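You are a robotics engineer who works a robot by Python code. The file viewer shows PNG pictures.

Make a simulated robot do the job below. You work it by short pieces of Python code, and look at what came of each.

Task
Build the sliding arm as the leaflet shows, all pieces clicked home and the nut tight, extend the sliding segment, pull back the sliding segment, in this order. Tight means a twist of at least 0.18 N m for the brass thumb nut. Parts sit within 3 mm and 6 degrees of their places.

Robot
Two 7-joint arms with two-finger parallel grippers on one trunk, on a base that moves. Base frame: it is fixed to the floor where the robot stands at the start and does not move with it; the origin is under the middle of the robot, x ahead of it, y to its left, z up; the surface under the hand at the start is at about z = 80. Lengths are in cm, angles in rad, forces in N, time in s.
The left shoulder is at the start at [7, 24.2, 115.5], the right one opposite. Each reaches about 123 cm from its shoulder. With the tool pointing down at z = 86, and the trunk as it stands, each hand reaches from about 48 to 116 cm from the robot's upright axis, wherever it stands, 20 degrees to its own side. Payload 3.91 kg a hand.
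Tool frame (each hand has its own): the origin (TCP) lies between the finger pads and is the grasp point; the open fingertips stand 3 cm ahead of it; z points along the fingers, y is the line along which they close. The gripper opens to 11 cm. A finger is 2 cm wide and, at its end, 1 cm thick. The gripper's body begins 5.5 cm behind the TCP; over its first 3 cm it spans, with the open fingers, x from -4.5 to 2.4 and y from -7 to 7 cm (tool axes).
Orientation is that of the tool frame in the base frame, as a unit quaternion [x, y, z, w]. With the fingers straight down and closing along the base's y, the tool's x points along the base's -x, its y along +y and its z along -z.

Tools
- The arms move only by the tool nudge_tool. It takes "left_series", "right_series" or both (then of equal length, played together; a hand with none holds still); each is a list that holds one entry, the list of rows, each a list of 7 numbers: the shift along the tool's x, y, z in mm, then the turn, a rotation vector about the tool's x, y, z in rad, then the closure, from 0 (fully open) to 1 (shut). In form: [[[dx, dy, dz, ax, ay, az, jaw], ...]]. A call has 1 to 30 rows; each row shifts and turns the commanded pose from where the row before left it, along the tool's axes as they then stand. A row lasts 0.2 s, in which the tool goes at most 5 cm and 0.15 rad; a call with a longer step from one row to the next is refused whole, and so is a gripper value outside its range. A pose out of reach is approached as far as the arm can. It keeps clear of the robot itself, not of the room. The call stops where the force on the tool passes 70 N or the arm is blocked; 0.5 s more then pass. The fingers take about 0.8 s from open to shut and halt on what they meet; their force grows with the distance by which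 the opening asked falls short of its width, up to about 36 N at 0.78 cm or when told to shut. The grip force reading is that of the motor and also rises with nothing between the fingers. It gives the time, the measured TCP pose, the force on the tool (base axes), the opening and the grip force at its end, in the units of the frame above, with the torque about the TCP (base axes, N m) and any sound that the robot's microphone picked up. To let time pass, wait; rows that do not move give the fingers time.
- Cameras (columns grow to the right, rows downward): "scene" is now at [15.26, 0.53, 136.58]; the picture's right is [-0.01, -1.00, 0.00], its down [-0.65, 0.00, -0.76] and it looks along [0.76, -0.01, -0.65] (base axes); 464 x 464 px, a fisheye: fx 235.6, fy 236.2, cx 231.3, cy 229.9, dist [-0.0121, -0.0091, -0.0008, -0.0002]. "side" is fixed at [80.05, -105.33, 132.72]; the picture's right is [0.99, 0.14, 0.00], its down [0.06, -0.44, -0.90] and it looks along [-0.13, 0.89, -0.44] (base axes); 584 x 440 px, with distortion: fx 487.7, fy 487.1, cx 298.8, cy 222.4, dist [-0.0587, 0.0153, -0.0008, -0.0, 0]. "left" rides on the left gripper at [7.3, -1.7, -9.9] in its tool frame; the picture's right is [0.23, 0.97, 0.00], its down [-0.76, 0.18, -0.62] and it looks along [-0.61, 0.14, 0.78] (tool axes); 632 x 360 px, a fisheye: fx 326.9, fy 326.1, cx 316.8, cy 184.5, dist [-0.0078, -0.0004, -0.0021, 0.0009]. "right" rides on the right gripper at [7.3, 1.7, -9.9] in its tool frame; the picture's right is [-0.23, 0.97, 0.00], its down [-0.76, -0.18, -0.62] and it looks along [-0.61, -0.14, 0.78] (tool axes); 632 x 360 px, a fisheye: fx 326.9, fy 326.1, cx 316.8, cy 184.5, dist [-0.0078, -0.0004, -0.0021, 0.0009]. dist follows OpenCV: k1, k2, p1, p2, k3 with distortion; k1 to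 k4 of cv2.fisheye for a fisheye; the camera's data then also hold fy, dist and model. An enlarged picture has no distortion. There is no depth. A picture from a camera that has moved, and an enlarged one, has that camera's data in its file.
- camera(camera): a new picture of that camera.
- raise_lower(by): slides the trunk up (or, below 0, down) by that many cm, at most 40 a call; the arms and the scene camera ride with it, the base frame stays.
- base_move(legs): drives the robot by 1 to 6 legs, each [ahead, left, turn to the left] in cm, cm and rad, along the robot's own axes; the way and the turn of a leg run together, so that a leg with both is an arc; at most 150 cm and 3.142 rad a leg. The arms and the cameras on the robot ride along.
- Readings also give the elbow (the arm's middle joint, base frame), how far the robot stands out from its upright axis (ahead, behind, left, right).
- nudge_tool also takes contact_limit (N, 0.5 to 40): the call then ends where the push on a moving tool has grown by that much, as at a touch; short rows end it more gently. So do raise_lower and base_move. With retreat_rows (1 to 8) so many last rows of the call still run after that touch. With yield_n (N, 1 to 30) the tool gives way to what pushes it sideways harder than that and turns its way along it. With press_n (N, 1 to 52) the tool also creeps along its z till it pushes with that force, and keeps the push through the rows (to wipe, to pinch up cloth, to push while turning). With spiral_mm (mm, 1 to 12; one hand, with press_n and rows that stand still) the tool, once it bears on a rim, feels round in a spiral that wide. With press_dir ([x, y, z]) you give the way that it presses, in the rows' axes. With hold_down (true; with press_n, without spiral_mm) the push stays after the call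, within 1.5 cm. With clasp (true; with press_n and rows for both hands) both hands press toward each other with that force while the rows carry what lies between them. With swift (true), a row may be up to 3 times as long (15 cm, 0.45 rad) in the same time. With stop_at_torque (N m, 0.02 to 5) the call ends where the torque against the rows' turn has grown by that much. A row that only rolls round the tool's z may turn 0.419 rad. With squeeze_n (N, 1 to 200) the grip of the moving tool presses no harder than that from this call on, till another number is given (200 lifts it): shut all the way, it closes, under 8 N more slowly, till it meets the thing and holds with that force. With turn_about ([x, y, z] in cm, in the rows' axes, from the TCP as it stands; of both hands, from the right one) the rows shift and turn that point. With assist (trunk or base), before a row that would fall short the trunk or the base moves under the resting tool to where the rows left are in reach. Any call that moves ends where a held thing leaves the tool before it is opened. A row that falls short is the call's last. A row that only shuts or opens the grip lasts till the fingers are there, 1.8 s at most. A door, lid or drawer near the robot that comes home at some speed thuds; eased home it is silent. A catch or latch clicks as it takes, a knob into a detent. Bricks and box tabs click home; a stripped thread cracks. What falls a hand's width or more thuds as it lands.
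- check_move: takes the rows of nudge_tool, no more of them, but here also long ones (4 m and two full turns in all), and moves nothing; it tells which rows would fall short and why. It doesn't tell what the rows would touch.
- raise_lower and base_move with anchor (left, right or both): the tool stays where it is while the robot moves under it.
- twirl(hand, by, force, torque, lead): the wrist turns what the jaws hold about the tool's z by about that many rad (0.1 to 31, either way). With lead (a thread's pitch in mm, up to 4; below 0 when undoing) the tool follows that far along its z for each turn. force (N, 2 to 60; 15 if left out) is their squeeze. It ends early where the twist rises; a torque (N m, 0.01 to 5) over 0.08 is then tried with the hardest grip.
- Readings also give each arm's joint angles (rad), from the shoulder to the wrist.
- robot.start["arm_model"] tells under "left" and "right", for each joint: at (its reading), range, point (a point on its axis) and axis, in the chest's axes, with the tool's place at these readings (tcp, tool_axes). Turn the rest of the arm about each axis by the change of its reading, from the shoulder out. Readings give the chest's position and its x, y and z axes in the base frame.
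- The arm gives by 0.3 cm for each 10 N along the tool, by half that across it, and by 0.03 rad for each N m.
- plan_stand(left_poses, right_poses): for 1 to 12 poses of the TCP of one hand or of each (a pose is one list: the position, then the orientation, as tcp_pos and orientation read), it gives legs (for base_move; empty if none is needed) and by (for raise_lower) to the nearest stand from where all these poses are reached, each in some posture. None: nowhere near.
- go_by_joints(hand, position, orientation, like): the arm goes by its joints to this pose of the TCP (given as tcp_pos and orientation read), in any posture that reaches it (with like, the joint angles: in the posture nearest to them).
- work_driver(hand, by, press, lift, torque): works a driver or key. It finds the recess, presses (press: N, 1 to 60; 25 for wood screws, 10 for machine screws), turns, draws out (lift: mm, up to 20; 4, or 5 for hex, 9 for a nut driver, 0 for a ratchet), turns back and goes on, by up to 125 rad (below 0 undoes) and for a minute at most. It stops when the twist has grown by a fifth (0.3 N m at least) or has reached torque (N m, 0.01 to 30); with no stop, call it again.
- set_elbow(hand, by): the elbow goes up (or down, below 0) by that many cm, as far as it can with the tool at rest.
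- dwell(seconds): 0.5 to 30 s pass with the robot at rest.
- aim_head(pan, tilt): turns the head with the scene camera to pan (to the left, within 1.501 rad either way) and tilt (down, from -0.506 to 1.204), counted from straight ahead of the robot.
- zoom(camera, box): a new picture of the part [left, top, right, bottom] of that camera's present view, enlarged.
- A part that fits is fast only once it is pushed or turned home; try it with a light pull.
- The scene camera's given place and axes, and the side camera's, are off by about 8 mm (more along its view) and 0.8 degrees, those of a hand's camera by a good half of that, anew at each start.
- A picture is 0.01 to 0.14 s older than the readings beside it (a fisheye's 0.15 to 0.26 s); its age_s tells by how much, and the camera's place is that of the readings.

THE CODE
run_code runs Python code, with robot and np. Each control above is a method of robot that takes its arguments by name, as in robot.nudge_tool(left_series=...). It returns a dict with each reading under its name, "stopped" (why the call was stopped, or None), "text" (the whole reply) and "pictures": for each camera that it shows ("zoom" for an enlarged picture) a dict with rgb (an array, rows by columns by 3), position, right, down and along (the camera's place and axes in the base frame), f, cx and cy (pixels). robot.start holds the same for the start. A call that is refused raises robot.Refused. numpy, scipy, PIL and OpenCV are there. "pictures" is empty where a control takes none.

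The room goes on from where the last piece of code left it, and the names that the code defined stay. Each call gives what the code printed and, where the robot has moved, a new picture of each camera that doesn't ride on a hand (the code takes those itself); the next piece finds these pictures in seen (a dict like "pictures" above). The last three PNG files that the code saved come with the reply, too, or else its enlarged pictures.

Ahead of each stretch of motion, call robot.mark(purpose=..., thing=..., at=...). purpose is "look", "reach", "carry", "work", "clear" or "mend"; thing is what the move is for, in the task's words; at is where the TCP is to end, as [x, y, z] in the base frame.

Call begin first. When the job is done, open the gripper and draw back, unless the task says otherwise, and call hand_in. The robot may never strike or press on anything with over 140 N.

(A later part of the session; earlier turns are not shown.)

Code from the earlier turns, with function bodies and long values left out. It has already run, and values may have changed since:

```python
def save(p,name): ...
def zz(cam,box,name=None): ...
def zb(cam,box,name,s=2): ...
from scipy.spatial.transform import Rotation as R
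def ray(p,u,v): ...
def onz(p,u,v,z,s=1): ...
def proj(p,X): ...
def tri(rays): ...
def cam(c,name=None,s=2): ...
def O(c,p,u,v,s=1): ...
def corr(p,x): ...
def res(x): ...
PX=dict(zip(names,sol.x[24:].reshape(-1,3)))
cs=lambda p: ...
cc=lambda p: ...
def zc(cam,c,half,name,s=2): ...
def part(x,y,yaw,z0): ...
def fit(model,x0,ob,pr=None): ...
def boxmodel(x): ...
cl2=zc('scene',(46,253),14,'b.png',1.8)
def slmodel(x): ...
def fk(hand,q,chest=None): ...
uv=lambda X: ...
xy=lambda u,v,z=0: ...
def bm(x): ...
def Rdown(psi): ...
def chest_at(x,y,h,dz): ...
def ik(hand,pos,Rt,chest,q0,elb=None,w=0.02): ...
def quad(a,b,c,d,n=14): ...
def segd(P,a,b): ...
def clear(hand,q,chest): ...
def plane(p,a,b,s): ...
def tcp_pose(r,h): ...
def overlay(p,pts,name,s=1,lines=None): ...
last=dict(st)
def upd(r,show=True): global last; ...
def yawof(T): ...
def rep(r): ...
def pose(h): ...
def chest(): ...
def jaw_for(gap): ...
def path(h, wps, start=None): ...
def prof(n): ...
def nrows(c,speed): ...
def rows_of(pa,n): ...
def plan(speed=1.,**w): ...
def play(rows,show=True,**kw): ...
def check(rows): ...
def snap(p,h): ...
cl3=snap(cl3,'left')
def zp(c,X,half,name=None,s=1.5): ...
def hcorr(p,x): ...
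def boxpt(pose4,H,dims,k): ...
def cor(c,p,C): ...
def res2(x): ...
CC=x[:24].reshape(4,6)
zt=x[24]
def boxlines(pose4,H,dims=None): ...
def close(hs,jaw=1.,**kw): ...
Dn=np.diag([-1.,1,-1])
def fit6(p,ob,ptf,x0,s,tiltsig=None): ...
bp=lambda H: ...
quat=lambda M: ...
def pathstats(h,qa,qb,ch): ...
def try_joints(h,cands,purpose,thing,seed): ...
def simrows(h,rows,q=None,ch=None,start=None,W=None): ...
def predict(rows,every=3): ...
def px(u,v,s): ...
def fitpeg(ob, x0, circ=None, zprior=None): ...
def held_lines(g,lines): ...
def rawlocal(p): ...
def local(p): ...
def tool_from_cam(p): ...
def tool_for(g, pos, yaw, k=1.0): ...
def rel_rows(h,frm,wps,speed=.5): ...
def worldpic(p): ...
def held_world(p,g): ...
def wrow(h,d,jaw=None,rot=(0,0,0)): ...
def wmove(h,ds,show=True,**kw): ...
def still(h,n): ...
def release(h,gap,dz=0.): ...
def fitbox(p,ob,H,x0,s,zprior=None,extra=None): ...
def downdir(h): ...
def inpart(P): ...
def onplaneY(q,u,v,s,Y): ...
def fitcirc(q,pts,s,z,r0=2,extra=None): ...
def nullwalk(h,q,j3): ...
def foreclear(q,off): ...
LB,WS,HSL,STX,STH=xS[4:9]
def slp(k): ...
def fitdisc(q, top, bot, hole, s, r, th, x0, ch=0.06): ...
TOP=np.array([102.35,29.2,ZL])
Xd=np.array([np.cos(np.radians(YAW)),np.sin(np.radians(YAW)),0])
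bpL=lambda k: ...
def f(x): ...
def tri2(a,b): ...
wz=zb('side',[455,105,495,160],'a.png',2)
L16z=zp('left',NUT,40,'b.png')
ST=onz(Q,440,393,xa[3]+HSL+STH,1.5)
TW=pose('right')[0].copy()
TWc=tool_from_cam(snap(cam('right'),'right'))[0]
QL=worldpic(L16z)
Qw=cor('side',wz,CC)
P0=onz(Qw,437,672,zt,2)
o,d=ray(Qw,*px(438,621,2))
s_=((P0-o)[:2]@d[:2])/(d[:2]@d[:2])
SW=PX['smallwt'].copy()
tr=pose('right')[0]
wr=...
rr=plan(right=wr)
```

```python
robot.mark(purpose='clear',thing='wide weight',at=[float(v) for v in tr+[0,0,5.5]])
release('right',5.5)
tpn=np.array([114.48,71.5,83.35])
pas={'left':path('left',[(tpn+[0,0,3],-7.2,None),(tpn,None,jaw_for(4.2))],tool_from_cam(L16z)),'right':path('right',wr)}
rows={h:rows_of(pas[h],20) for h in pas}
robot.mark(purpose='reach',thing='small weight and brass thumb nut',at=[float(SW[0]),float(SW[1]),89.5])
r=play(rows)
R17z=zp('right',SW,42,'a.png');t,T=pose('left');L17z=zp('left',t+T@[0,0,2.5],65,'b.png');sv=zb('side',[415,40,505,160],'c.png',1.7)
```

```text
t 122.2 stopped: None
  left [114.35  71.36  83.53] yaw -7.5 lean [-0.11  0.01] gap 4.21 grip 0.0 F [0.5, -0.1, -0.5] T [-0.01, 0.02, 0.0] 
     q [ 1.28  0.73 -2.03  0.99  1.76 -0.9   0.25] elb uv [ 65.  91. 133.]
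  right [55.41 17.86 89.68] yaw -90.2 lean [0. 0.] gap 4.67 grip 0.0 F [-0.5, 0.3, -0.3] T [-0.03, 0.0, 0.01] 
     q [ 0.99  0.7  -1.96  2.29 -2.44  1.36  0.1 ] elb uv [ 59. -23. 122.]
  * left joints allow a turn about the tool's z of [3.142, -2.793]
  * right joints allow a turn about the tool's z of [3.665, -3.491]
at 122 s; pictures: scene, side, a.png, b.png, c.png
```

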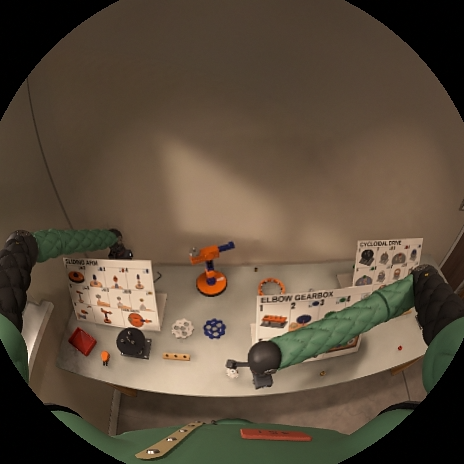

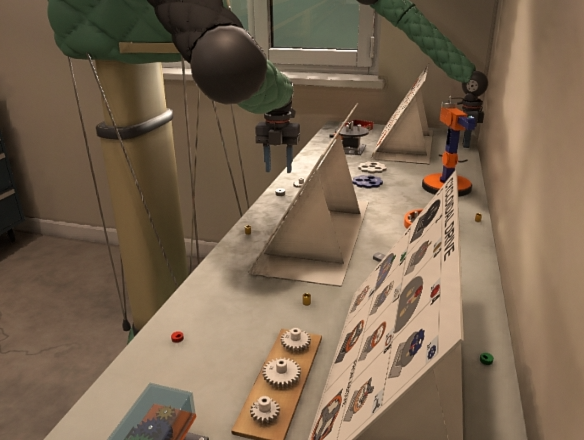

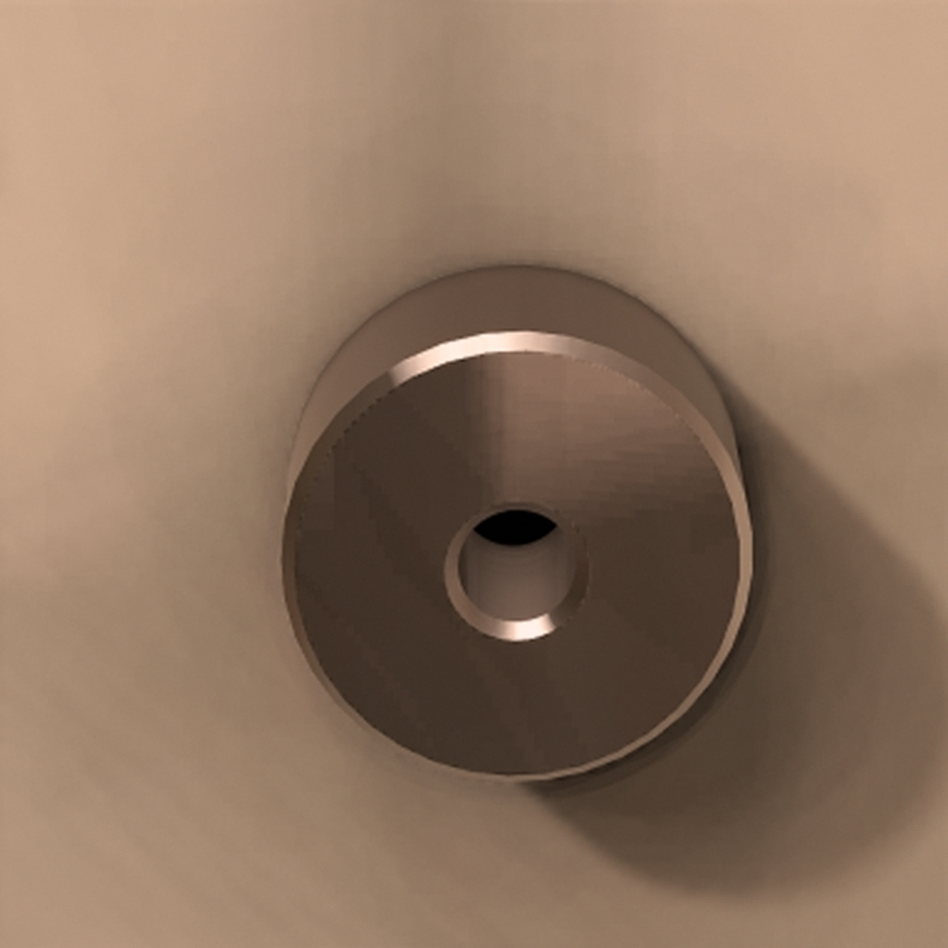

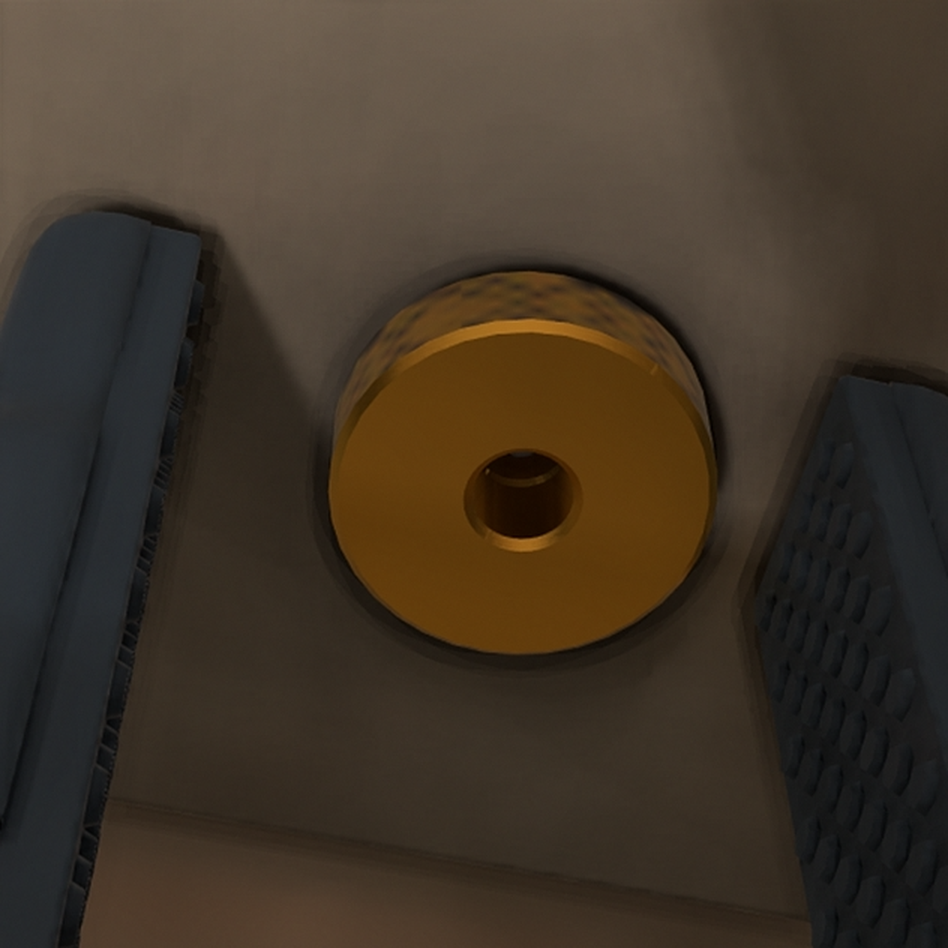

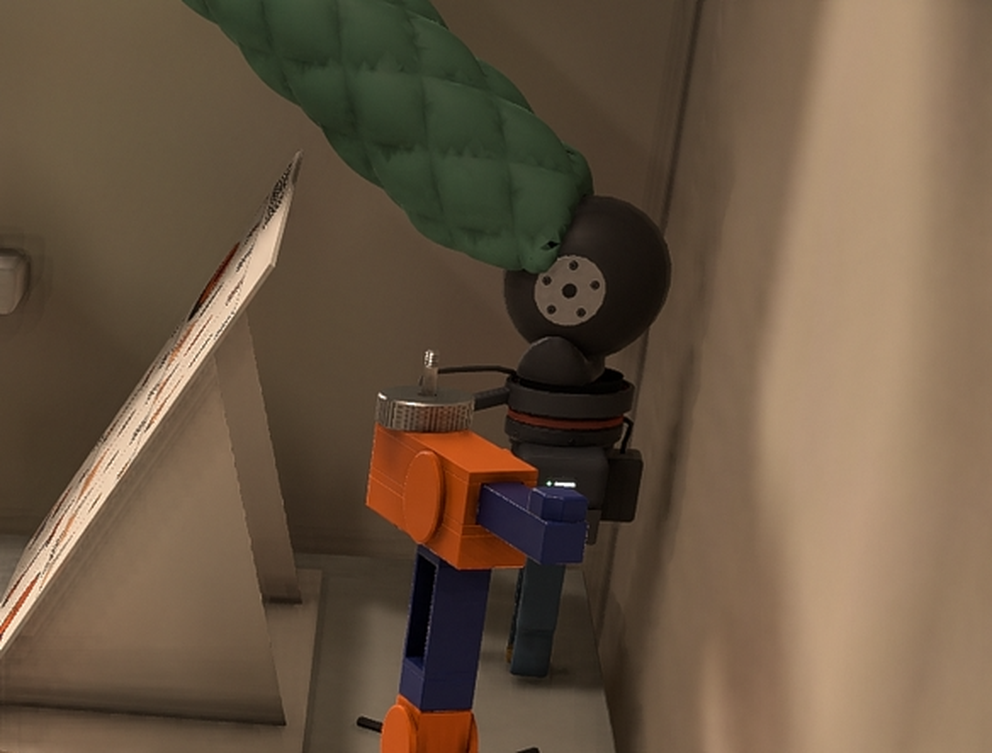

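```python
nt=[(328,490),(523,319),(718,488),(523,655),(390,610),(655,610),(385,368),(665,370)];nb=[(525,271),(420,298),(630,298)]
for r_ in(1.28,1.3,1.32): gn=fitdisc(local(L17z),nt,nb,(523,499),1.5,r_,.85,[0,0,-3.])
QR=worldpic(R17z)
for th in(1.15,1.3): print(fitcirc(QR,[(280,555),(515,331),(753,555),(517,781),(350,717),(685,715),(355,393),(680,395)],1.5,zt+th-.06),fitcirc(QR,[(515,265),(400,295),(630,293)],1.5,zt+.05),onz(QR,517,570,zt+th,1.5))
print(tool_from_cam(R17z)[0],tool_from_cam(L17z)[0])
```

```text
disc [-0.05  0.22 -2.97] max res 0.03
disc [ 0.07  0.25 -3.16] max res 0.027
disc [ 0.18  0.28 -3.35] max res 0.024
(array([55.62, 17.61,  1.38]), np.float64(0.014)) (array([55.61, 17.58,  1.43]), np.float64(0.0)) [55.62 17.61 81.37]
(array([55.63, 17.67,  1.37]), np.float64(0.014)) (array([55.61, 17.58,  1.43]), np.float64(0.0)) [55.63 17.68 81.52]
[55.34 17.84 89.71] [114.33  71.31  83.43]
at 122 s; pictures: none, as the robot has not moved
```

```python
tpw=np.array([55.61,17.58,83.52])
pa=path('right',[(tpw+[0,0,3],-90,None),(tpw,None,jaw_for(4.2))],tool_from_cam(R17z));rr=rows_of(pa,5)+[[0,0,0,0,0,0,jaw_for(4.2)],[0,0,0,0,0,0,1.]]
rl=[[-.35,1.25,.4,0,0,0,jaw_for(4.2)]]*2+[[0,0,0,0,0,0,jaw_for(4.2)]]*4+[[0,0,0,0,0,0,1.]]
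robot.mark(purpose='reach',thing='small weight and brass thumb nut',at=[float(v) for v in tpw])
r=play({'left':rl,'right':rr})
t,T=pose('right');R18z=zp('right',t+T@[0,0,2.5],55,'a.png');t,T=pose('left');L18z=zp('left',t+T@[0,0,2.5],55,'b.png')
```

```text
t 125.0 stopped: None
  left [114.35  71.6   83.31] yaw -7.1 lean [-0.01 -0.23] gap 2.43 grip 36.1 F [0.6, 0.1, 0.4] T [-0.02, -0.04, 0.0] 
     q [ 1.28  0.73 -2.03  0.99  1.76 -0.9   0.24] elb uv [ 65.  91. 133.]
  right [55.76 17.75 83.5 ] yaw -89.8 lean [-0.08 -0.24] gap 2.66 grip 35.9 F [-0.6, 0.3, 3.5] T [0.03, -0.05, 0.01] 
     q [ 0.94  0.68 -1.99  2.18 -2.49  1.29  0.07] elb uv [ 59. -22. 120.]
  * left_mean force [0.28, 0.14, 0.86]
  * right_mean force [-0.27, 0.04, 0.46]
  * left joints allow a turn about the tool's z of [3.142, -2.793]
  * right joints allow a turn about the tool's z of [3.665, -3.491]
at 125 s; pictures: scene, side, a.png, b.png
```

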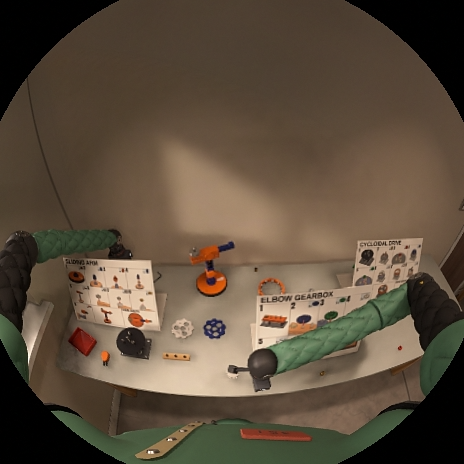

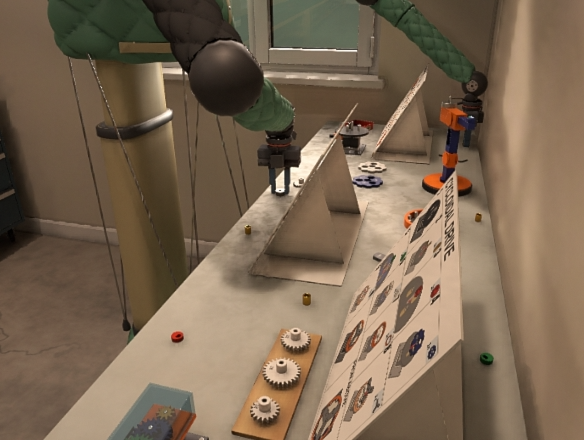

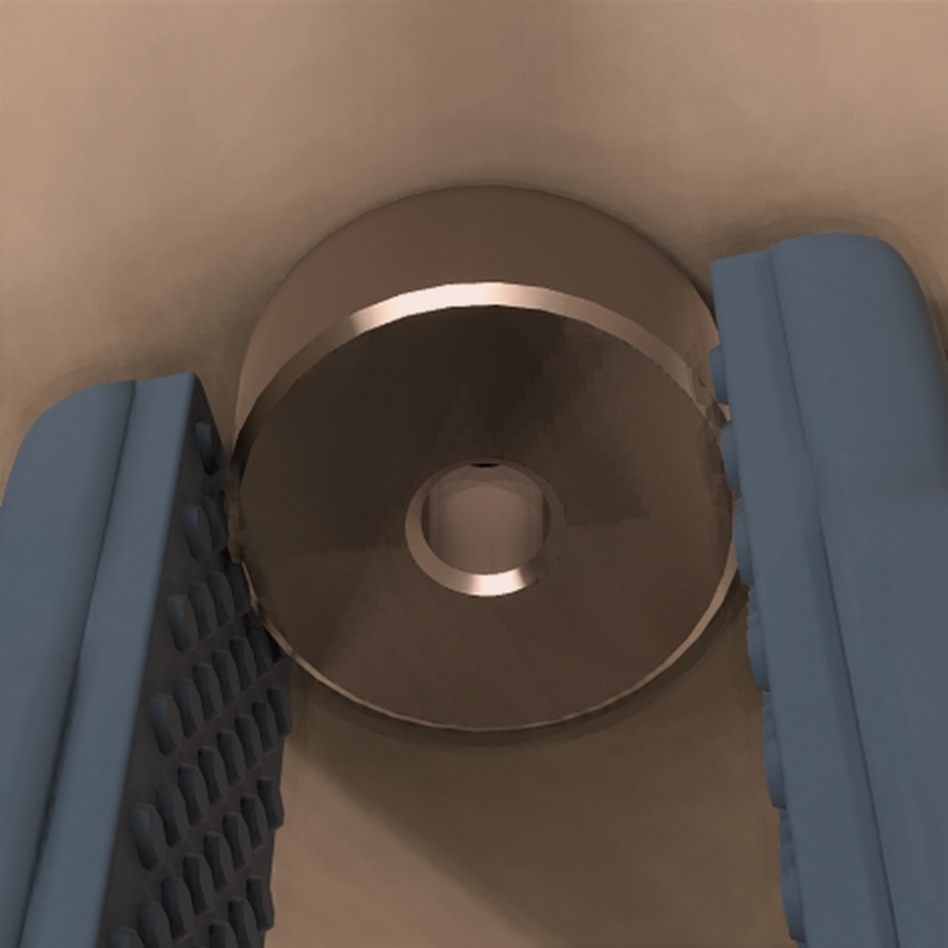

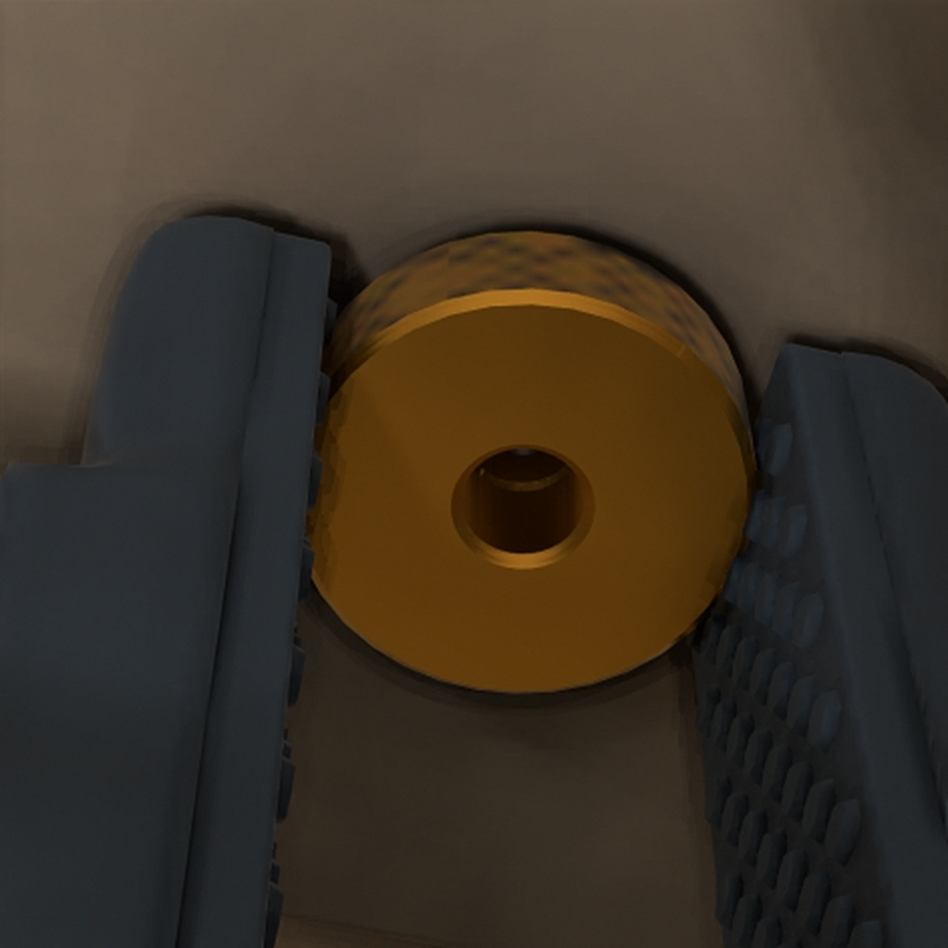

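```python
gs=fitdisc(local(R18z),[(228,510),(483,282),(487,731),(310,675),(670,672),(320,335),(640,333)],[(485,184),(340,229),(630,229)],(486,527),1.5,1.4,1.2,[0,0,-3.3])
gn=fitdisc(local(L18z),[(523,289),(757,495),(523,693),(370,640),(680,640),(370,343),(680,343)],[(525,231),(400,262),(650,262)],(523,507),1.5,1.3,.85,[0,0,-3.])
ST=np.array([101.0,34.35,105.4])
tr=pose('right')[0];tl=pose('left')[0]
er=ST+2.0*Xd+[0,0,1.0+3.3]
wr=[(tr+[-.3,0,6],None,None),(xy(55,28,100),-89,None),(xy(67,35,112),-85,None),(xy(88,41,114),-79,None),(er,-77,None)]
wl=[(tl+[-.5,0,6],None,None),(xy(102,81,100),-10,None),(xy(99.5,73,111),-20,None)]
rows=plan(left=wl,right=wr,speed=.9);print(len(rows['left']),check(rows));predict(rows,5)
robot.mark(purpose='carry',thing='small weight (and brass thumb nut)',at=[float(v) for v in er])
r=play(rows)
R19z=zp('right',ST+1.0*Xd+[0,0,.6],80,'a.png')
```

```text
disc [-0.09 -0.08 -3.42] max res 0.035
disc [ 0.02  0.06 -3.22] max res 0.018
19 every row is in reach
left 3 [ 1.37  0.79 -2.04  1.11  1.74 -0.95  0.3 ] err 0.0 {'fore': 7.2, 'upper': 33.5, 'tool': 9.0, 'elb': array([ 64.,  93., 137.])}
left 8 [ 1.5   0.88 -2.06  1.32  1.67 -1.03  0.39] err 0.0 {'fore': 12.8, 'upper': 39.2, 'tool': 7.2, 'elb': array([ 62.,  96., 143.])}
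left 13 [ 1.61  0.92 -2.06  1.49  1.64 -1.12  0.42] err 0.0 {'fore': 18.4, 'upper': 43.4, 'tool': 6.8, 'elb': array([ 60.,  98., 147.])}
left 18 [ 1.69  0.92 -2.05  1.6   1.64 -1.18  0.43] err 0.0 {'fore': 22.8, 'upper': 45.7, 'tool': 9.1, 'elb': array([ 60.,  98., 150.])}
right 3 [ 1.06  0.68 -1.91  2.36 -2.33  1.44  0.11] err 0.0 {'fore': 16.4, 'upper': 16.0, 'tool': 8.4, 'elb': array([ 62., -23., 124.])}
right 8 [ 1.27  0.54 -1.69  2.31 -1.94  1.55  0.02] err 0.0 {'fore': 21.3, 'upper': 20.3, 'tool': 9.7, 'elb': array([ 70., -16., 132.])}
right 13 [ 1.37  0.42 -1.61  1.9  -1.79  1.52 -0.37] err 0.0 {'fore': 24.2, 'upper': 24.1, 'tool': 14.6, 'elb': array([ 74., -10., 136.])}
right 18 [ 1.35  0.25 -1.61  1.47 -1.77  1.46 -0.69] err 0.0 {'fore': 24.2, 'upper': 23.1, 'tool': 14.4, 'elb': array([ 76.,  -1., 135.])}
t 129.4 stopped: None
  left [107.44  60.39 111.14] yaw -19.9 lean [ 0.09 -0.13] gap 2.43 grip 35.7 F [0.5, 0.9, 0.0] T [-0.03, -0.03, 0.01] 
     q [ 1.7   0.92 -2.05  1.62  1.62 -1.18  0.45] elb uv [ 60.  99. 149.]
  right [101.11  32.34 109.98] yaw -76.9 lean [0.3 0.2] gap 2.66 grip 36.1 F [0.3, -0.2, -1.0] T [0.01, 0.0, 0.01] 
     q [ 1.37  0.27 -1.62  1.51 -1.77  1.45 -0.67] elb uv [ 76.  -2. 136.]
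  * left joints allow a turn about the tool's z of [3.316, -2.618]
  * right joints allow a turn about the tool's z of [4.014, -2.269]
at 129 s; pictures: scene, side, a.png
```

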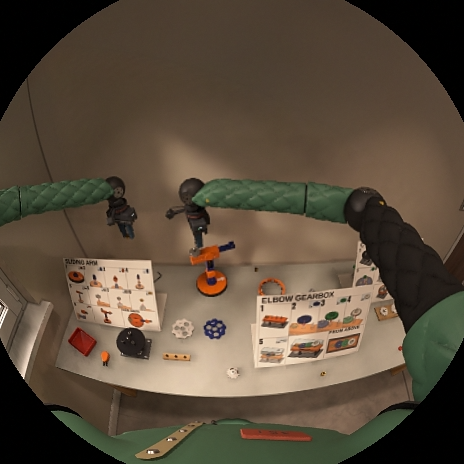

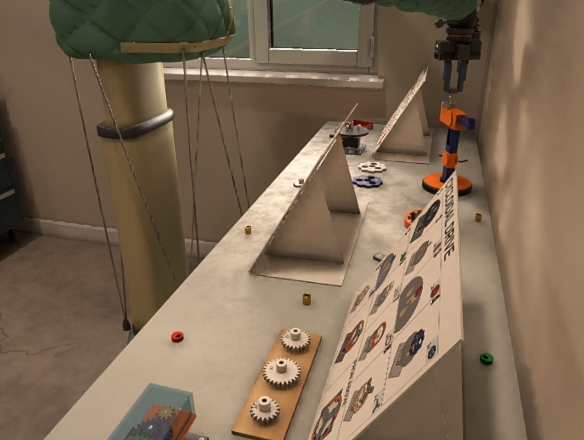

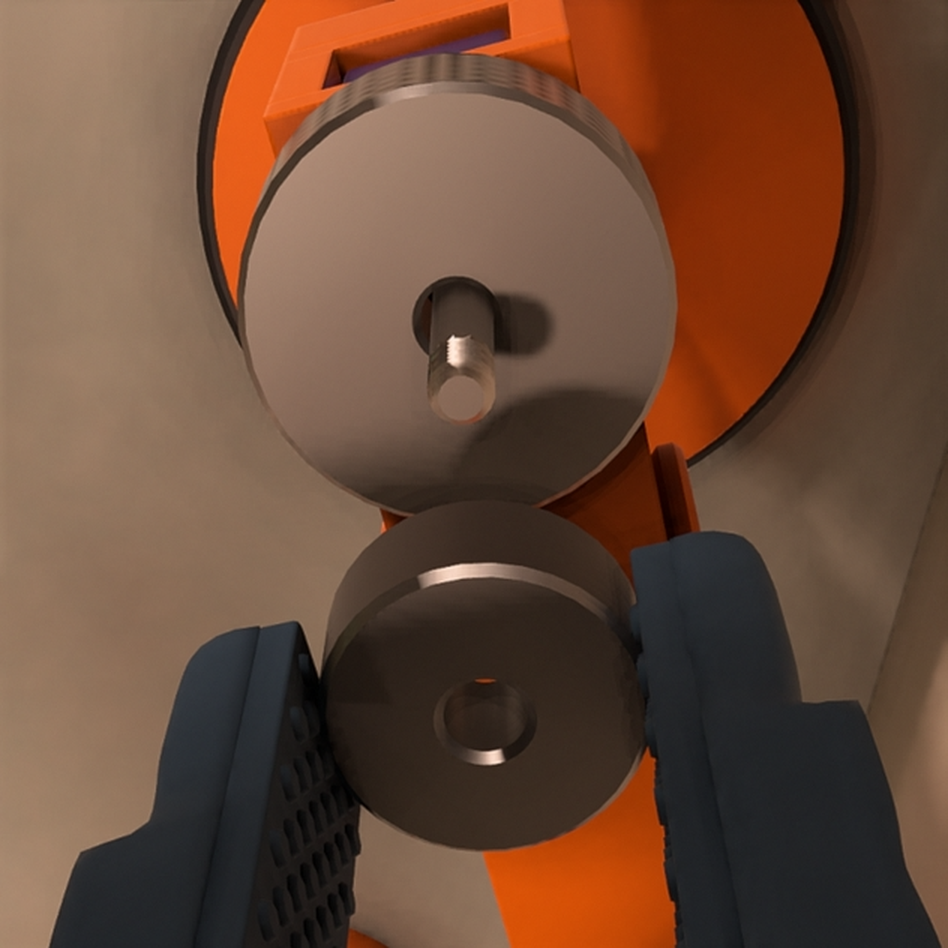

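```python
Q=worldpic(R19z)
xa=fitpeg([(Q,tuple(slp(k)),u,v,1.5,.02) for k,u,v in[((0,-WS/2,HSL),264,120),((0,WS/2,HSL),569,40),((0,-WS/2,0),299,27),((STX,0,HSL+STH),461,398)]],[102.3,29.2,-1.34,98],None,(98.0,.1))
STr=onz(Q,461,398,xa[3]+HSL+STH,1.5);print('stud top',STr,'wide r',fitcirc(Q,[(238,305),(455,83),(677,300),(390,512),(620,458),(320,125),(590,125)],1.5,xa[3]+HSL+1.14))
gs=fitdisc(local(R19z),[(320,712),(480,562),(490,851),(385,815),(600,812),(370,600),(590,598)],[(480,500),(385,530),(580,530)],(486,721),1.5,1.4,1.2,[0,0,-3.3])
t,T=tool_from_cam(R19z);Wc=t+T@Dn@gs;d=STr-Wc;print(d)
robot.mark(purpose='carry',thing='small weight',at=[101.,34.35,106.8])
r=wmove('right',[(d[0]*.25,d[1]*.25,0),(d[0]*.5,d[1]*.5,-.2),(d[0]*.25,d[1]*.25,d[2]+.65)])
sv=zp('side',ST,14,'a.png',1.6);sc=zp('scene',ST,10,'b.png',2)
```

```text
fit [102.11  29.05  97.99] yaw -76.78 [] rms 0.32
stud top [100.89  34.17 105.32] wide r (array([100.86,  34.14,   2.12]), np.float64(0.028))
disc [-0.03 -0.1  -3.57] max res 0.048
[-0.2   1.88 -1.02]
t 131.2 stopped: None
  left [107.47  60.4  111.11] yaw -19.9 lean [ 0.09 -0.13] gap 2.43 grip 36.4 F [1.1, 0.1, -1.1] T [-0.01, 0.0, 0.0] 
     q [ 1.7   0.92 -2.05  1.62  1.62 -1.18  0.45] elb uv [ 60.  99. 149.]
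  right [100.93  34.33 109.09] yaw -76.9 lean [0.3 0.2] gap 2.66 grip 36.1 F [0.0, -0.9, -0.4] T [-0.02, 0.01, -0.04] 
     q [ 1.36  0.24 -1.62  1.49 -1.78  1.44 -0.65] elb uv [ 76.  -0. 136.]
  * right joints allow a turn about the tool's z of [4.014, -2.269]
at 131 s; pictures: scene, side, a.png, b.png
```

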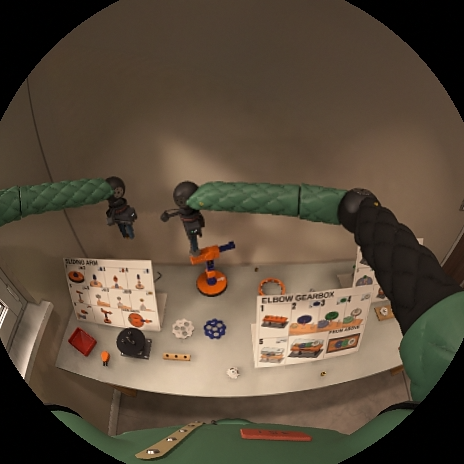

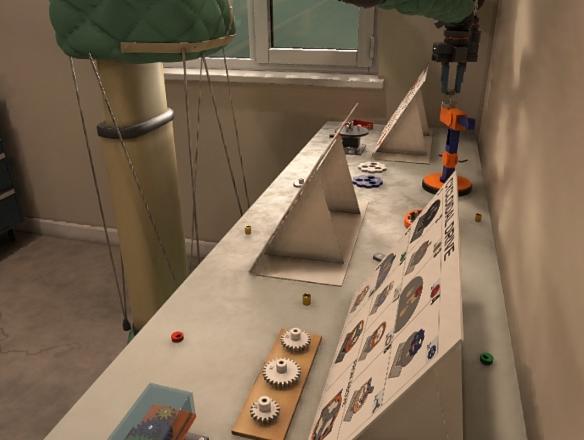

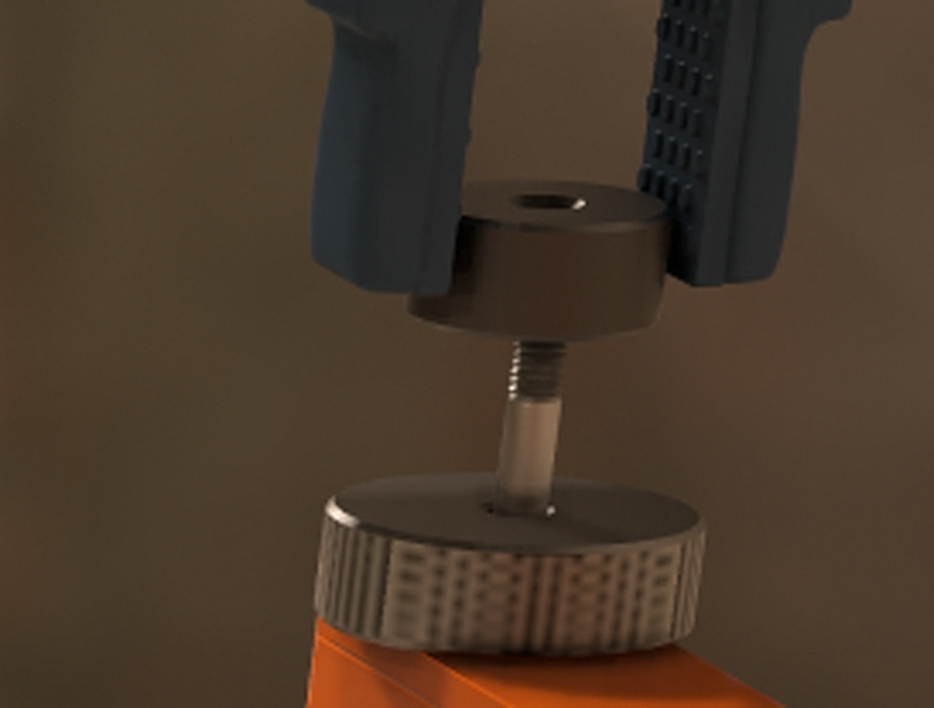

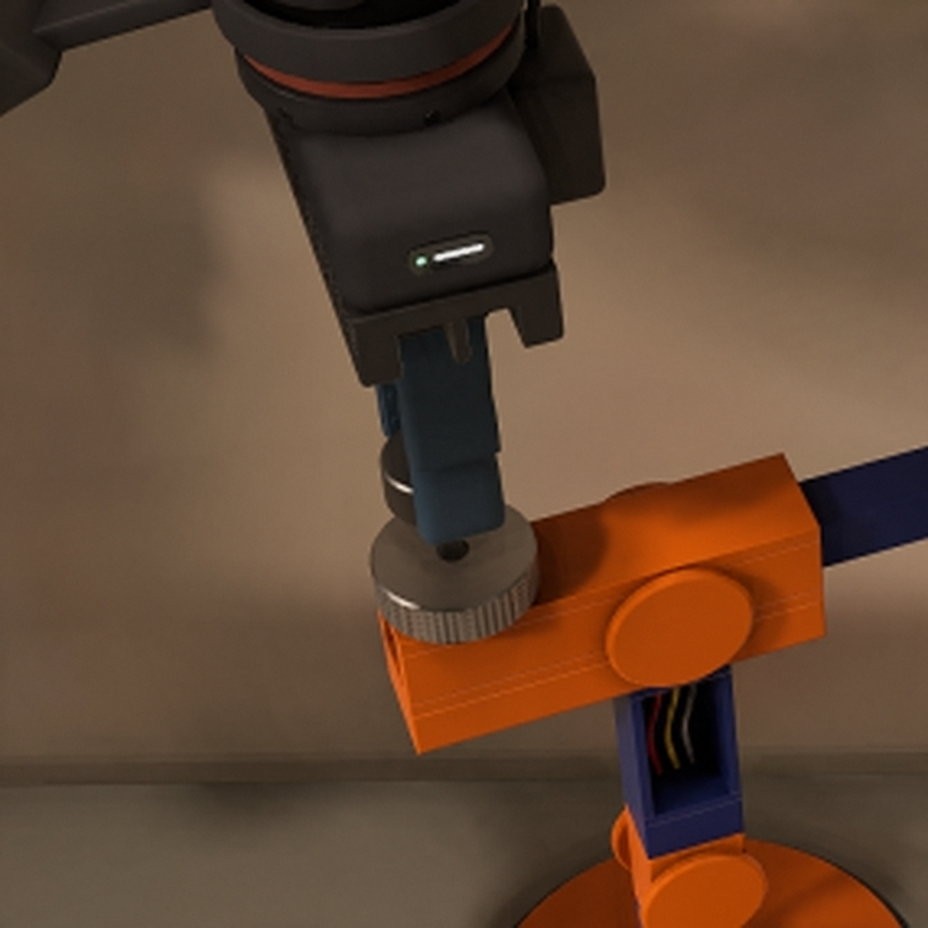

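```python
r=wmove('right',[(.07,-.09,-.05)]+[(0,0,-.25)]*2+[(0,0,-.4)]*3+[(0,0,-.2)]*4,contact_limit=6)
sv=zp('side',ST-[0,0,1],14,'a.png',1.6)
```

```text
t 134.0 stopped: stopped in row 10 (right hand): the force on the tool changed by as much as was asked; the commanded pose now lies on the row's line, as far along as the tool got
  left [107.44  60.38 111.01] yaw -19.9 lean [ 0.11 -0.02] gap 2.43 grip 36.3 F [0.3, 0.0, -0.9] T [-0.03, 0.01, 0.01] 
     q [ 1.7   0.92 -2.05  1.62  1.62 -1.18  0.45] elb uv [ 60.  98. 150.]
  right [101.37  34.26 107.07] yaw -76.9 lean [0.07 0.09] gap 2.66 grip 36.0 F [-0.1, 0.3, -0.3] T [0.01, 0.03, -0.02] 
     q [ 1.34  0.23 -1.63  1.47 -1.79  1.42 -0.67] elb uv [ 76.   0. 135.]
  * right joints allow a turn about the tool's z of [4.189, -2.269]
  * stopped in row 10 (right hand) the force on the tool changed by as much as was asked; the commanded pose now lies on the row's line, as far along as the tool got
at 134 s; pictures: scene, side, a.png
```

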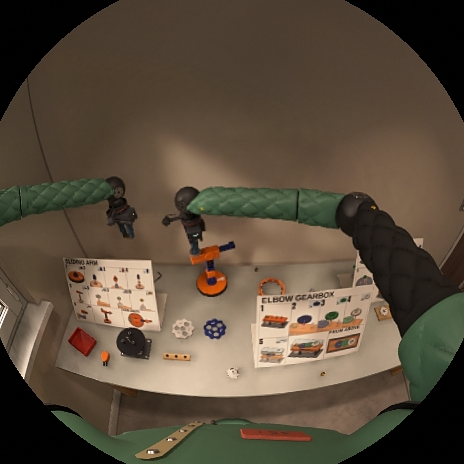

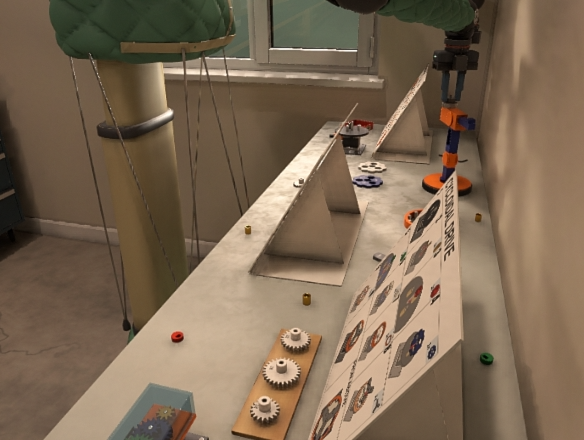

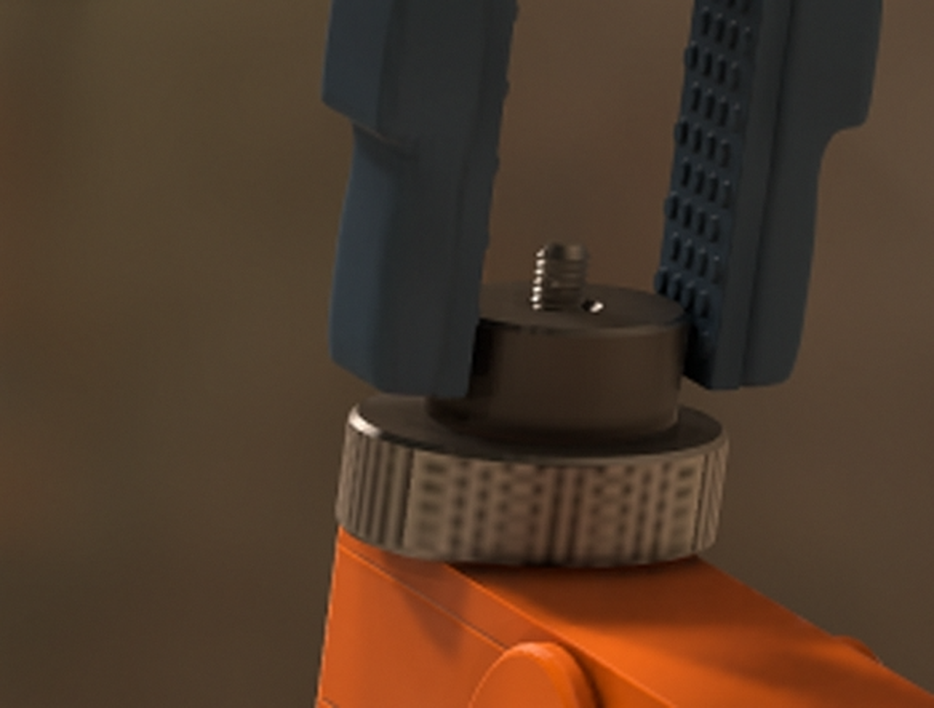

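```python
Qa=cor('left',cl3,CC);Qb=cor('scene',cl2,CC)
j1_,e1=tri([ray(Qa,*px(712,382,1.8)),ray(Qb,*px(294,484,1.8))]);j2_,e2=tri([ray(Qa,*px(607,368,1.8)),ray(Qb,*px(351,481,1.8))]);print(j1_,e1,j2_,e2)
for hh in(2.0,2.3):
    c,e=fitcirc(Qa,[(415,715),(455,795),(520,818),(595,812),(655,785),(698,728)],1.8,zt+hh);m=(onz(Qa,712,382,zt+hh-.45,1.8)+onz(Qa,607,368,zt+hh-.45,1.8))/2
    print(c,e,np.degrees(np.arctan2(m[1]-c[1],m[0]-c[0])),np.linalg.norm(m[:2]-c[:2]),uv(np.r_[c[:2],0]))
CL=np.r_[c[:2],zt];CY=np.degrees(np.arctan2(m[1]-c[1],m[0]-c[0]))
tr=pose('right')[0]
wr=[(tr+[0,0,5],None,jaw_for(5)),(xy(84,46,114),-62,None),(xy(64,60,108),-30,jaw_for(5.2)),(xy(57,78,97),-8,None),(CL+[0,0,10.5],(CY%360)-180,None)]
rr=plan(right=wr);print(len(rr['right']),check(rr));predict(rr,3)
print(robot.plan_stand(right_poses=[[float(CL[0]),float(CL[1]),83.6]+quat(Rdown(np.radians(CY-180)))])['text'])
```

```text
[64.05 75.29 81.7 ] [0.01, 0.01] [64.19 74.19 81.61] [0.01, 0.01]
[68.54 75.06  1.59] 0.009 -175.3417011693946 4.504989868733074 [59.03 82.75  0.  ]
[68.29 74.93  1.58] 0.009 -175.35935012037885 4.463285574638638 [58.79 82.59  0.  ]
19 right hand would fall short: row 19 (row 19: the arm would meet the robot's body; short by 0.8 cm and 0.017 rad; the last pose is in reach with the trunk moved by -5.0 cm; with assist the robot looks for a place from which the rows are in reach)
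right 0 [ 1.35  0.23 -1.62  1.47 -1.78  1.45 -0.67] err 0.0 {'fore': 23.7, 'upper': 23.0, 'tool': 12.5, 'elb': array([ 77.,  -0., 135.])}
right 3 [ 1.4   0.29 -1.61  1.7  -1.75  1.5  -0.68] err 0.0 {'fore': 26.4, 'upper': 25.5, 'tool': 14.2, 'elb': array([ 77.,  -3., 138.])}
right 6 [ 1.39  0.26 -1.66  1.92 -1.79  1.51 -0.7 ] err 0.0 {'fore': 24.1, 'upper': 24.6, 'tool': 15.6, 'elb': array([ 77.,  -2., 137.])}
right 9 [ 1.35  0.09 -1.72  1.94 -1.85  1.5  -0.75] err 0.0 {'fore': 21.7, 'upper': 22.1, 'tool': 18.0, 'elb': array([ 77.,   8., 134.])}
right 12 [ 1.29 -0.13 -1.8   1.79 -1.89  1.46 -0.92] err 0.0 {'fore': 19.6, 'upper': 19.0, 'tool': 20.3, 'elb': array([ 76.,  19., 131.])}
right 15 [ 1.2  -0.34 -1.88  1.52 -1.92  1.38 -1.16] err 0.0 {'fore': 18.0, 'upper': 16.3, 'tool': 19.9, 'elb': array([ 71.,  30., 128.])}
right 18 [ 0.87 -0.38 -1.7   1.26 -2.23  1.52 -1.64] err 0.0 {'fore': 12.0, 'upper': 10.3, 'tool': 15.0, 'elb': array([ 62.,  32., 115.])}
legs: [[0.0, 7.5, 0.0]]
by: -10.0
at 134 s; pictures: scene, side
```

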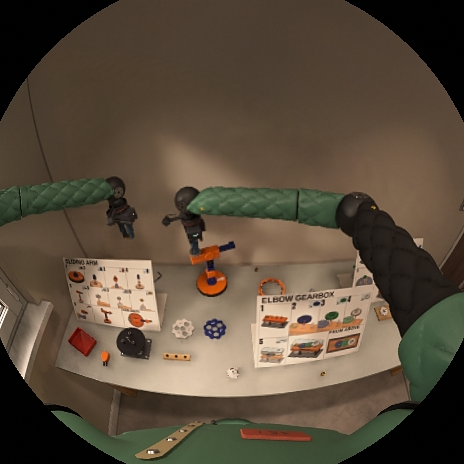

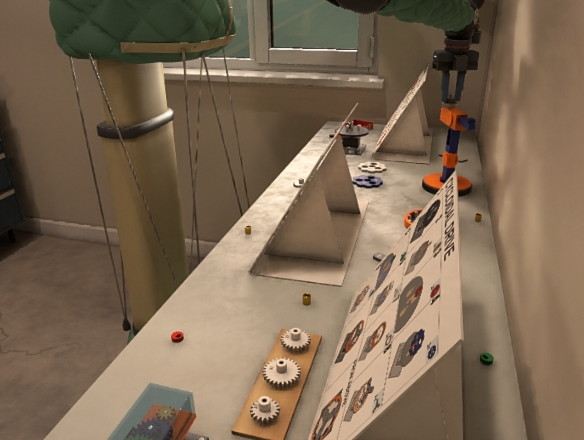

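```python
bx,by_,bh=last['robot x, y, heading'];B0=np.array([bx,by_,0])
def virt(P,dh,dz=0,sh=(0,0,0)):
    return B0+R.from_euler('z',-dh).apply(np.array(P)-B0-np.array(sh))-[0,0,dz]
for dh in(10,15,20):
    d_=np.radians(dh)
    w=[(tr+[0,0,5],None,None),(xy(80,46,114),-62,None),(virt(xy(62,72,104),d_),-15-dh,None),(virt(CL+[0,0,10.5],d_),(CY%360)-180-dh,None),(virt(CL+[0,0,3.2],d_),None,None)]
    rr=plan(right=w);print(dh,len(rr['right']),check(rr));o=simrows('right',rr['right']);print('   ',o[-1][0])
    ch2=(B0+R.from_euler('z',d_).apply(chest()[0]-B0),R.from_euler('z',d_).as_matrix()@chest()[1])
    print('   ',clear('right',o[-1][0],ch2))
    q,e=ik('left',ST+[0,0,3],Rdown(np.radians(-45)),ch2,np.array(last['left_joint angles']));print('    left at stud',q,round(e,2),clear('left',q,ch2))
    q,e=ik('left',pose('left')[0],pose('left')[1],ch2,np.array(last['left_joint angles']));print('    left waiting',q,round(e,2),clear('left',q,ch2))
    q,e=ik('right',TOP+9.6*Xd+[0,0,7],Rdown(np.radians(103)),ch2,np.array([1.3,.3,-1.6,1.5,-1.8,1.4,2.3]));print('    right at tip',q,round(e,2),clear('right',q,ch2))
```

```text
10 18 every row is in reach
    [ 1.08 -0.29 -1.97  1.25 -1.96  1.22 -1.46]
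    {'fore': np.float64(15.7), 'upper': np.float64(14.0), 'tool': np.float64(11.4), 'elb': array([ 69.,  37., 122.])}
    left at stud [ 1.6   0.37 -1.98  1.56  1.6  -1.17  0.35] 0.0 {'fore': np.float64(21.9), 'upper': np.float64(39.1), 'tool': np.float64(11.8), 'elb': array([ 69.,  83., 147.])}
    left waiting [ 1.64  0.67 -2.    1.48  1.66 -1.18  0.38] 0.0 {'fore': np.float64(22.2), 'upper': np.float64(45.3), 'tool': np.float64(8.7), 'elb': array([ 59.,  96., 148.])}
    right at tip [ 1.29  0.63 -1.59  1.56 -1.8   1.38  2.35] 0.0 {'fore': np.float64(22.7), 'upper': np.float64(22.0), 'tool': np.float64(22.3), 'elb': array([ 77., -10., 134.])}
15 17 every row is in reach
    [ 1.1  -0.2  -1.95  1.31 -1.98  1.21 -1.41]
    {'fore': np.float64(15.8), 'upper': np.float64(14.1), 'tool': np.float64(11.4), 'elb': array([ 71.,  37., 122.])}
    left at stud [ 1.58  0.26 -1.96  1.5   1.61 -1.19  0.31] 0.0 {'fore': np.float64(21.9), 'upper': np.float64(39.2), 'tool': np.float64(11.8), 'elb': array([ 67.,  82., 146.])}
    left waiting [ 1.62  0.54 -1.98  1.41  1.68 -1.2   0.35] 0.0 {'fore': np.float64(22.2), 'upper': np.float64(45.3), 'tool': np.float64(8.7), 'elb': array([ 58.,  95., 148.])}
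    right at tip [ 1.28  0.75 -1.59  1.62 -1.8   1.37  2.38] 0.0 {'fore': np.float64(23.5), 'upper': np.float64(22.9), 'tool': np.float64(22.3), 'elb': array([ 78., -11., 135.])}
20 16 every row is in reach
    [ 1.11 -0.11 -1.93  1.36 -1.99  1.21 -1.36]
    {'fore': np.float64(16.2), 'upper': np.float64(14.5), 'tool': np.float64(11.3), 'elb': array([ 74.,  38., 122.])}
    left at stud [ 1.57  0.15 -1.94  1.43  1.62 -1.2   0.26] 0.0 {'fore': np.float64(21.8), 'upper': np.float64(39.4), 'tool': np.float64(11.8), 'elb': array([ 65.,  81., 145.])}
    left waiting [ 1.6   0.42 -1.96  1.34  1.69 -1.21  0.32] 0.0 {'fore': np.float64(22.1), 'upper': np.float64(45.3), 'tool': np.float64(8.7), 'elb': array([ 57.,  94., 147.])}
    right at tip [ 1.27  0.87 -1.59  1.68 -1.79  1.35  2.4 ] 0.0 {'fore': np.float64(24.4), 'upper': np.float64(23.9), 'tool': np.float64(22.3), 'elb': array([ 80., -11., 136.])}
at 134 s; pictures: scene, side
```

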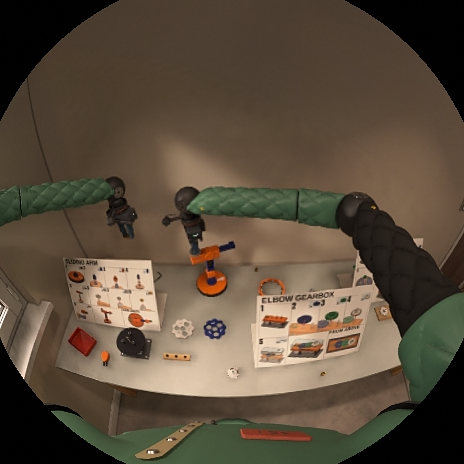

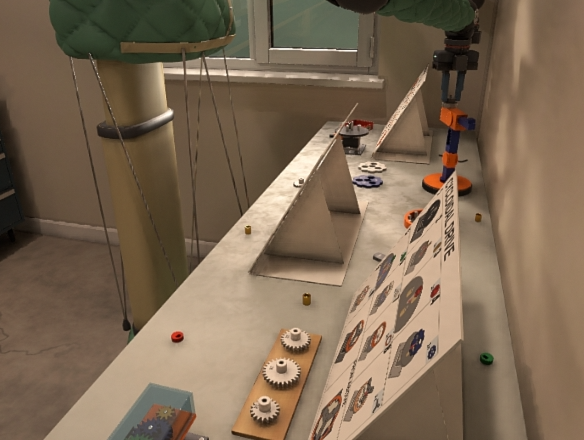

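```python
robot.mark(purpose='clear',thing='small weight',at=[float(v) for v in xy(74,44,113)])
release('right',4.6)
r=play(plan(right=[(tr+[0,0,4.5],None,jaw_for(5)),(xy(86,45,114),-66,None),(xy(73,45,113),-52,None)]),False)
robot.mark(purpose='reach',thing='claw',at=[float(v) for v in CL+[0,0,10.5]])
r=upd(robot.base_move(legs=[[0,0,float(np.radians(13))]],anchor='left'));print(r['robot x, y, heading'],r['stands out'])
t,T=pose('left');L19z=zp('left',t+T@[0,0,2.5],55,'a.png')
```

```text
t 139.3 stopped: None
  left [107.27  60.73 111.09] yaw -19.7 lean [ 0.17 -0.38] gap 2.43 grip 35.5 F [-0.4, 0.9, 0.1] T [0.0, -0.01, 0.0] 
     q [ 1.65  0.6  -2.    1.47  1.67 -1.18  0.38] elb uv [ 57.  96. 149.]
  right [ 75.07  48.55 112.69] yaw -38.9 lean [ 0.11 -0.04] gap 4.96 grip 0.0 F [0.4, -0.4, 0.0] T [-0.03, -0.02, 0.0] 
     q [ 1.38  0.33 -1.67  2.04 -1.82  1.51 -0.63] elb uv [ 83.   9. 136.]
[20.54, 31.02, 0.111] [95.5, 27.0, 62.3, 45.3]
at 139 s; pictures: scene, side, a.png
```

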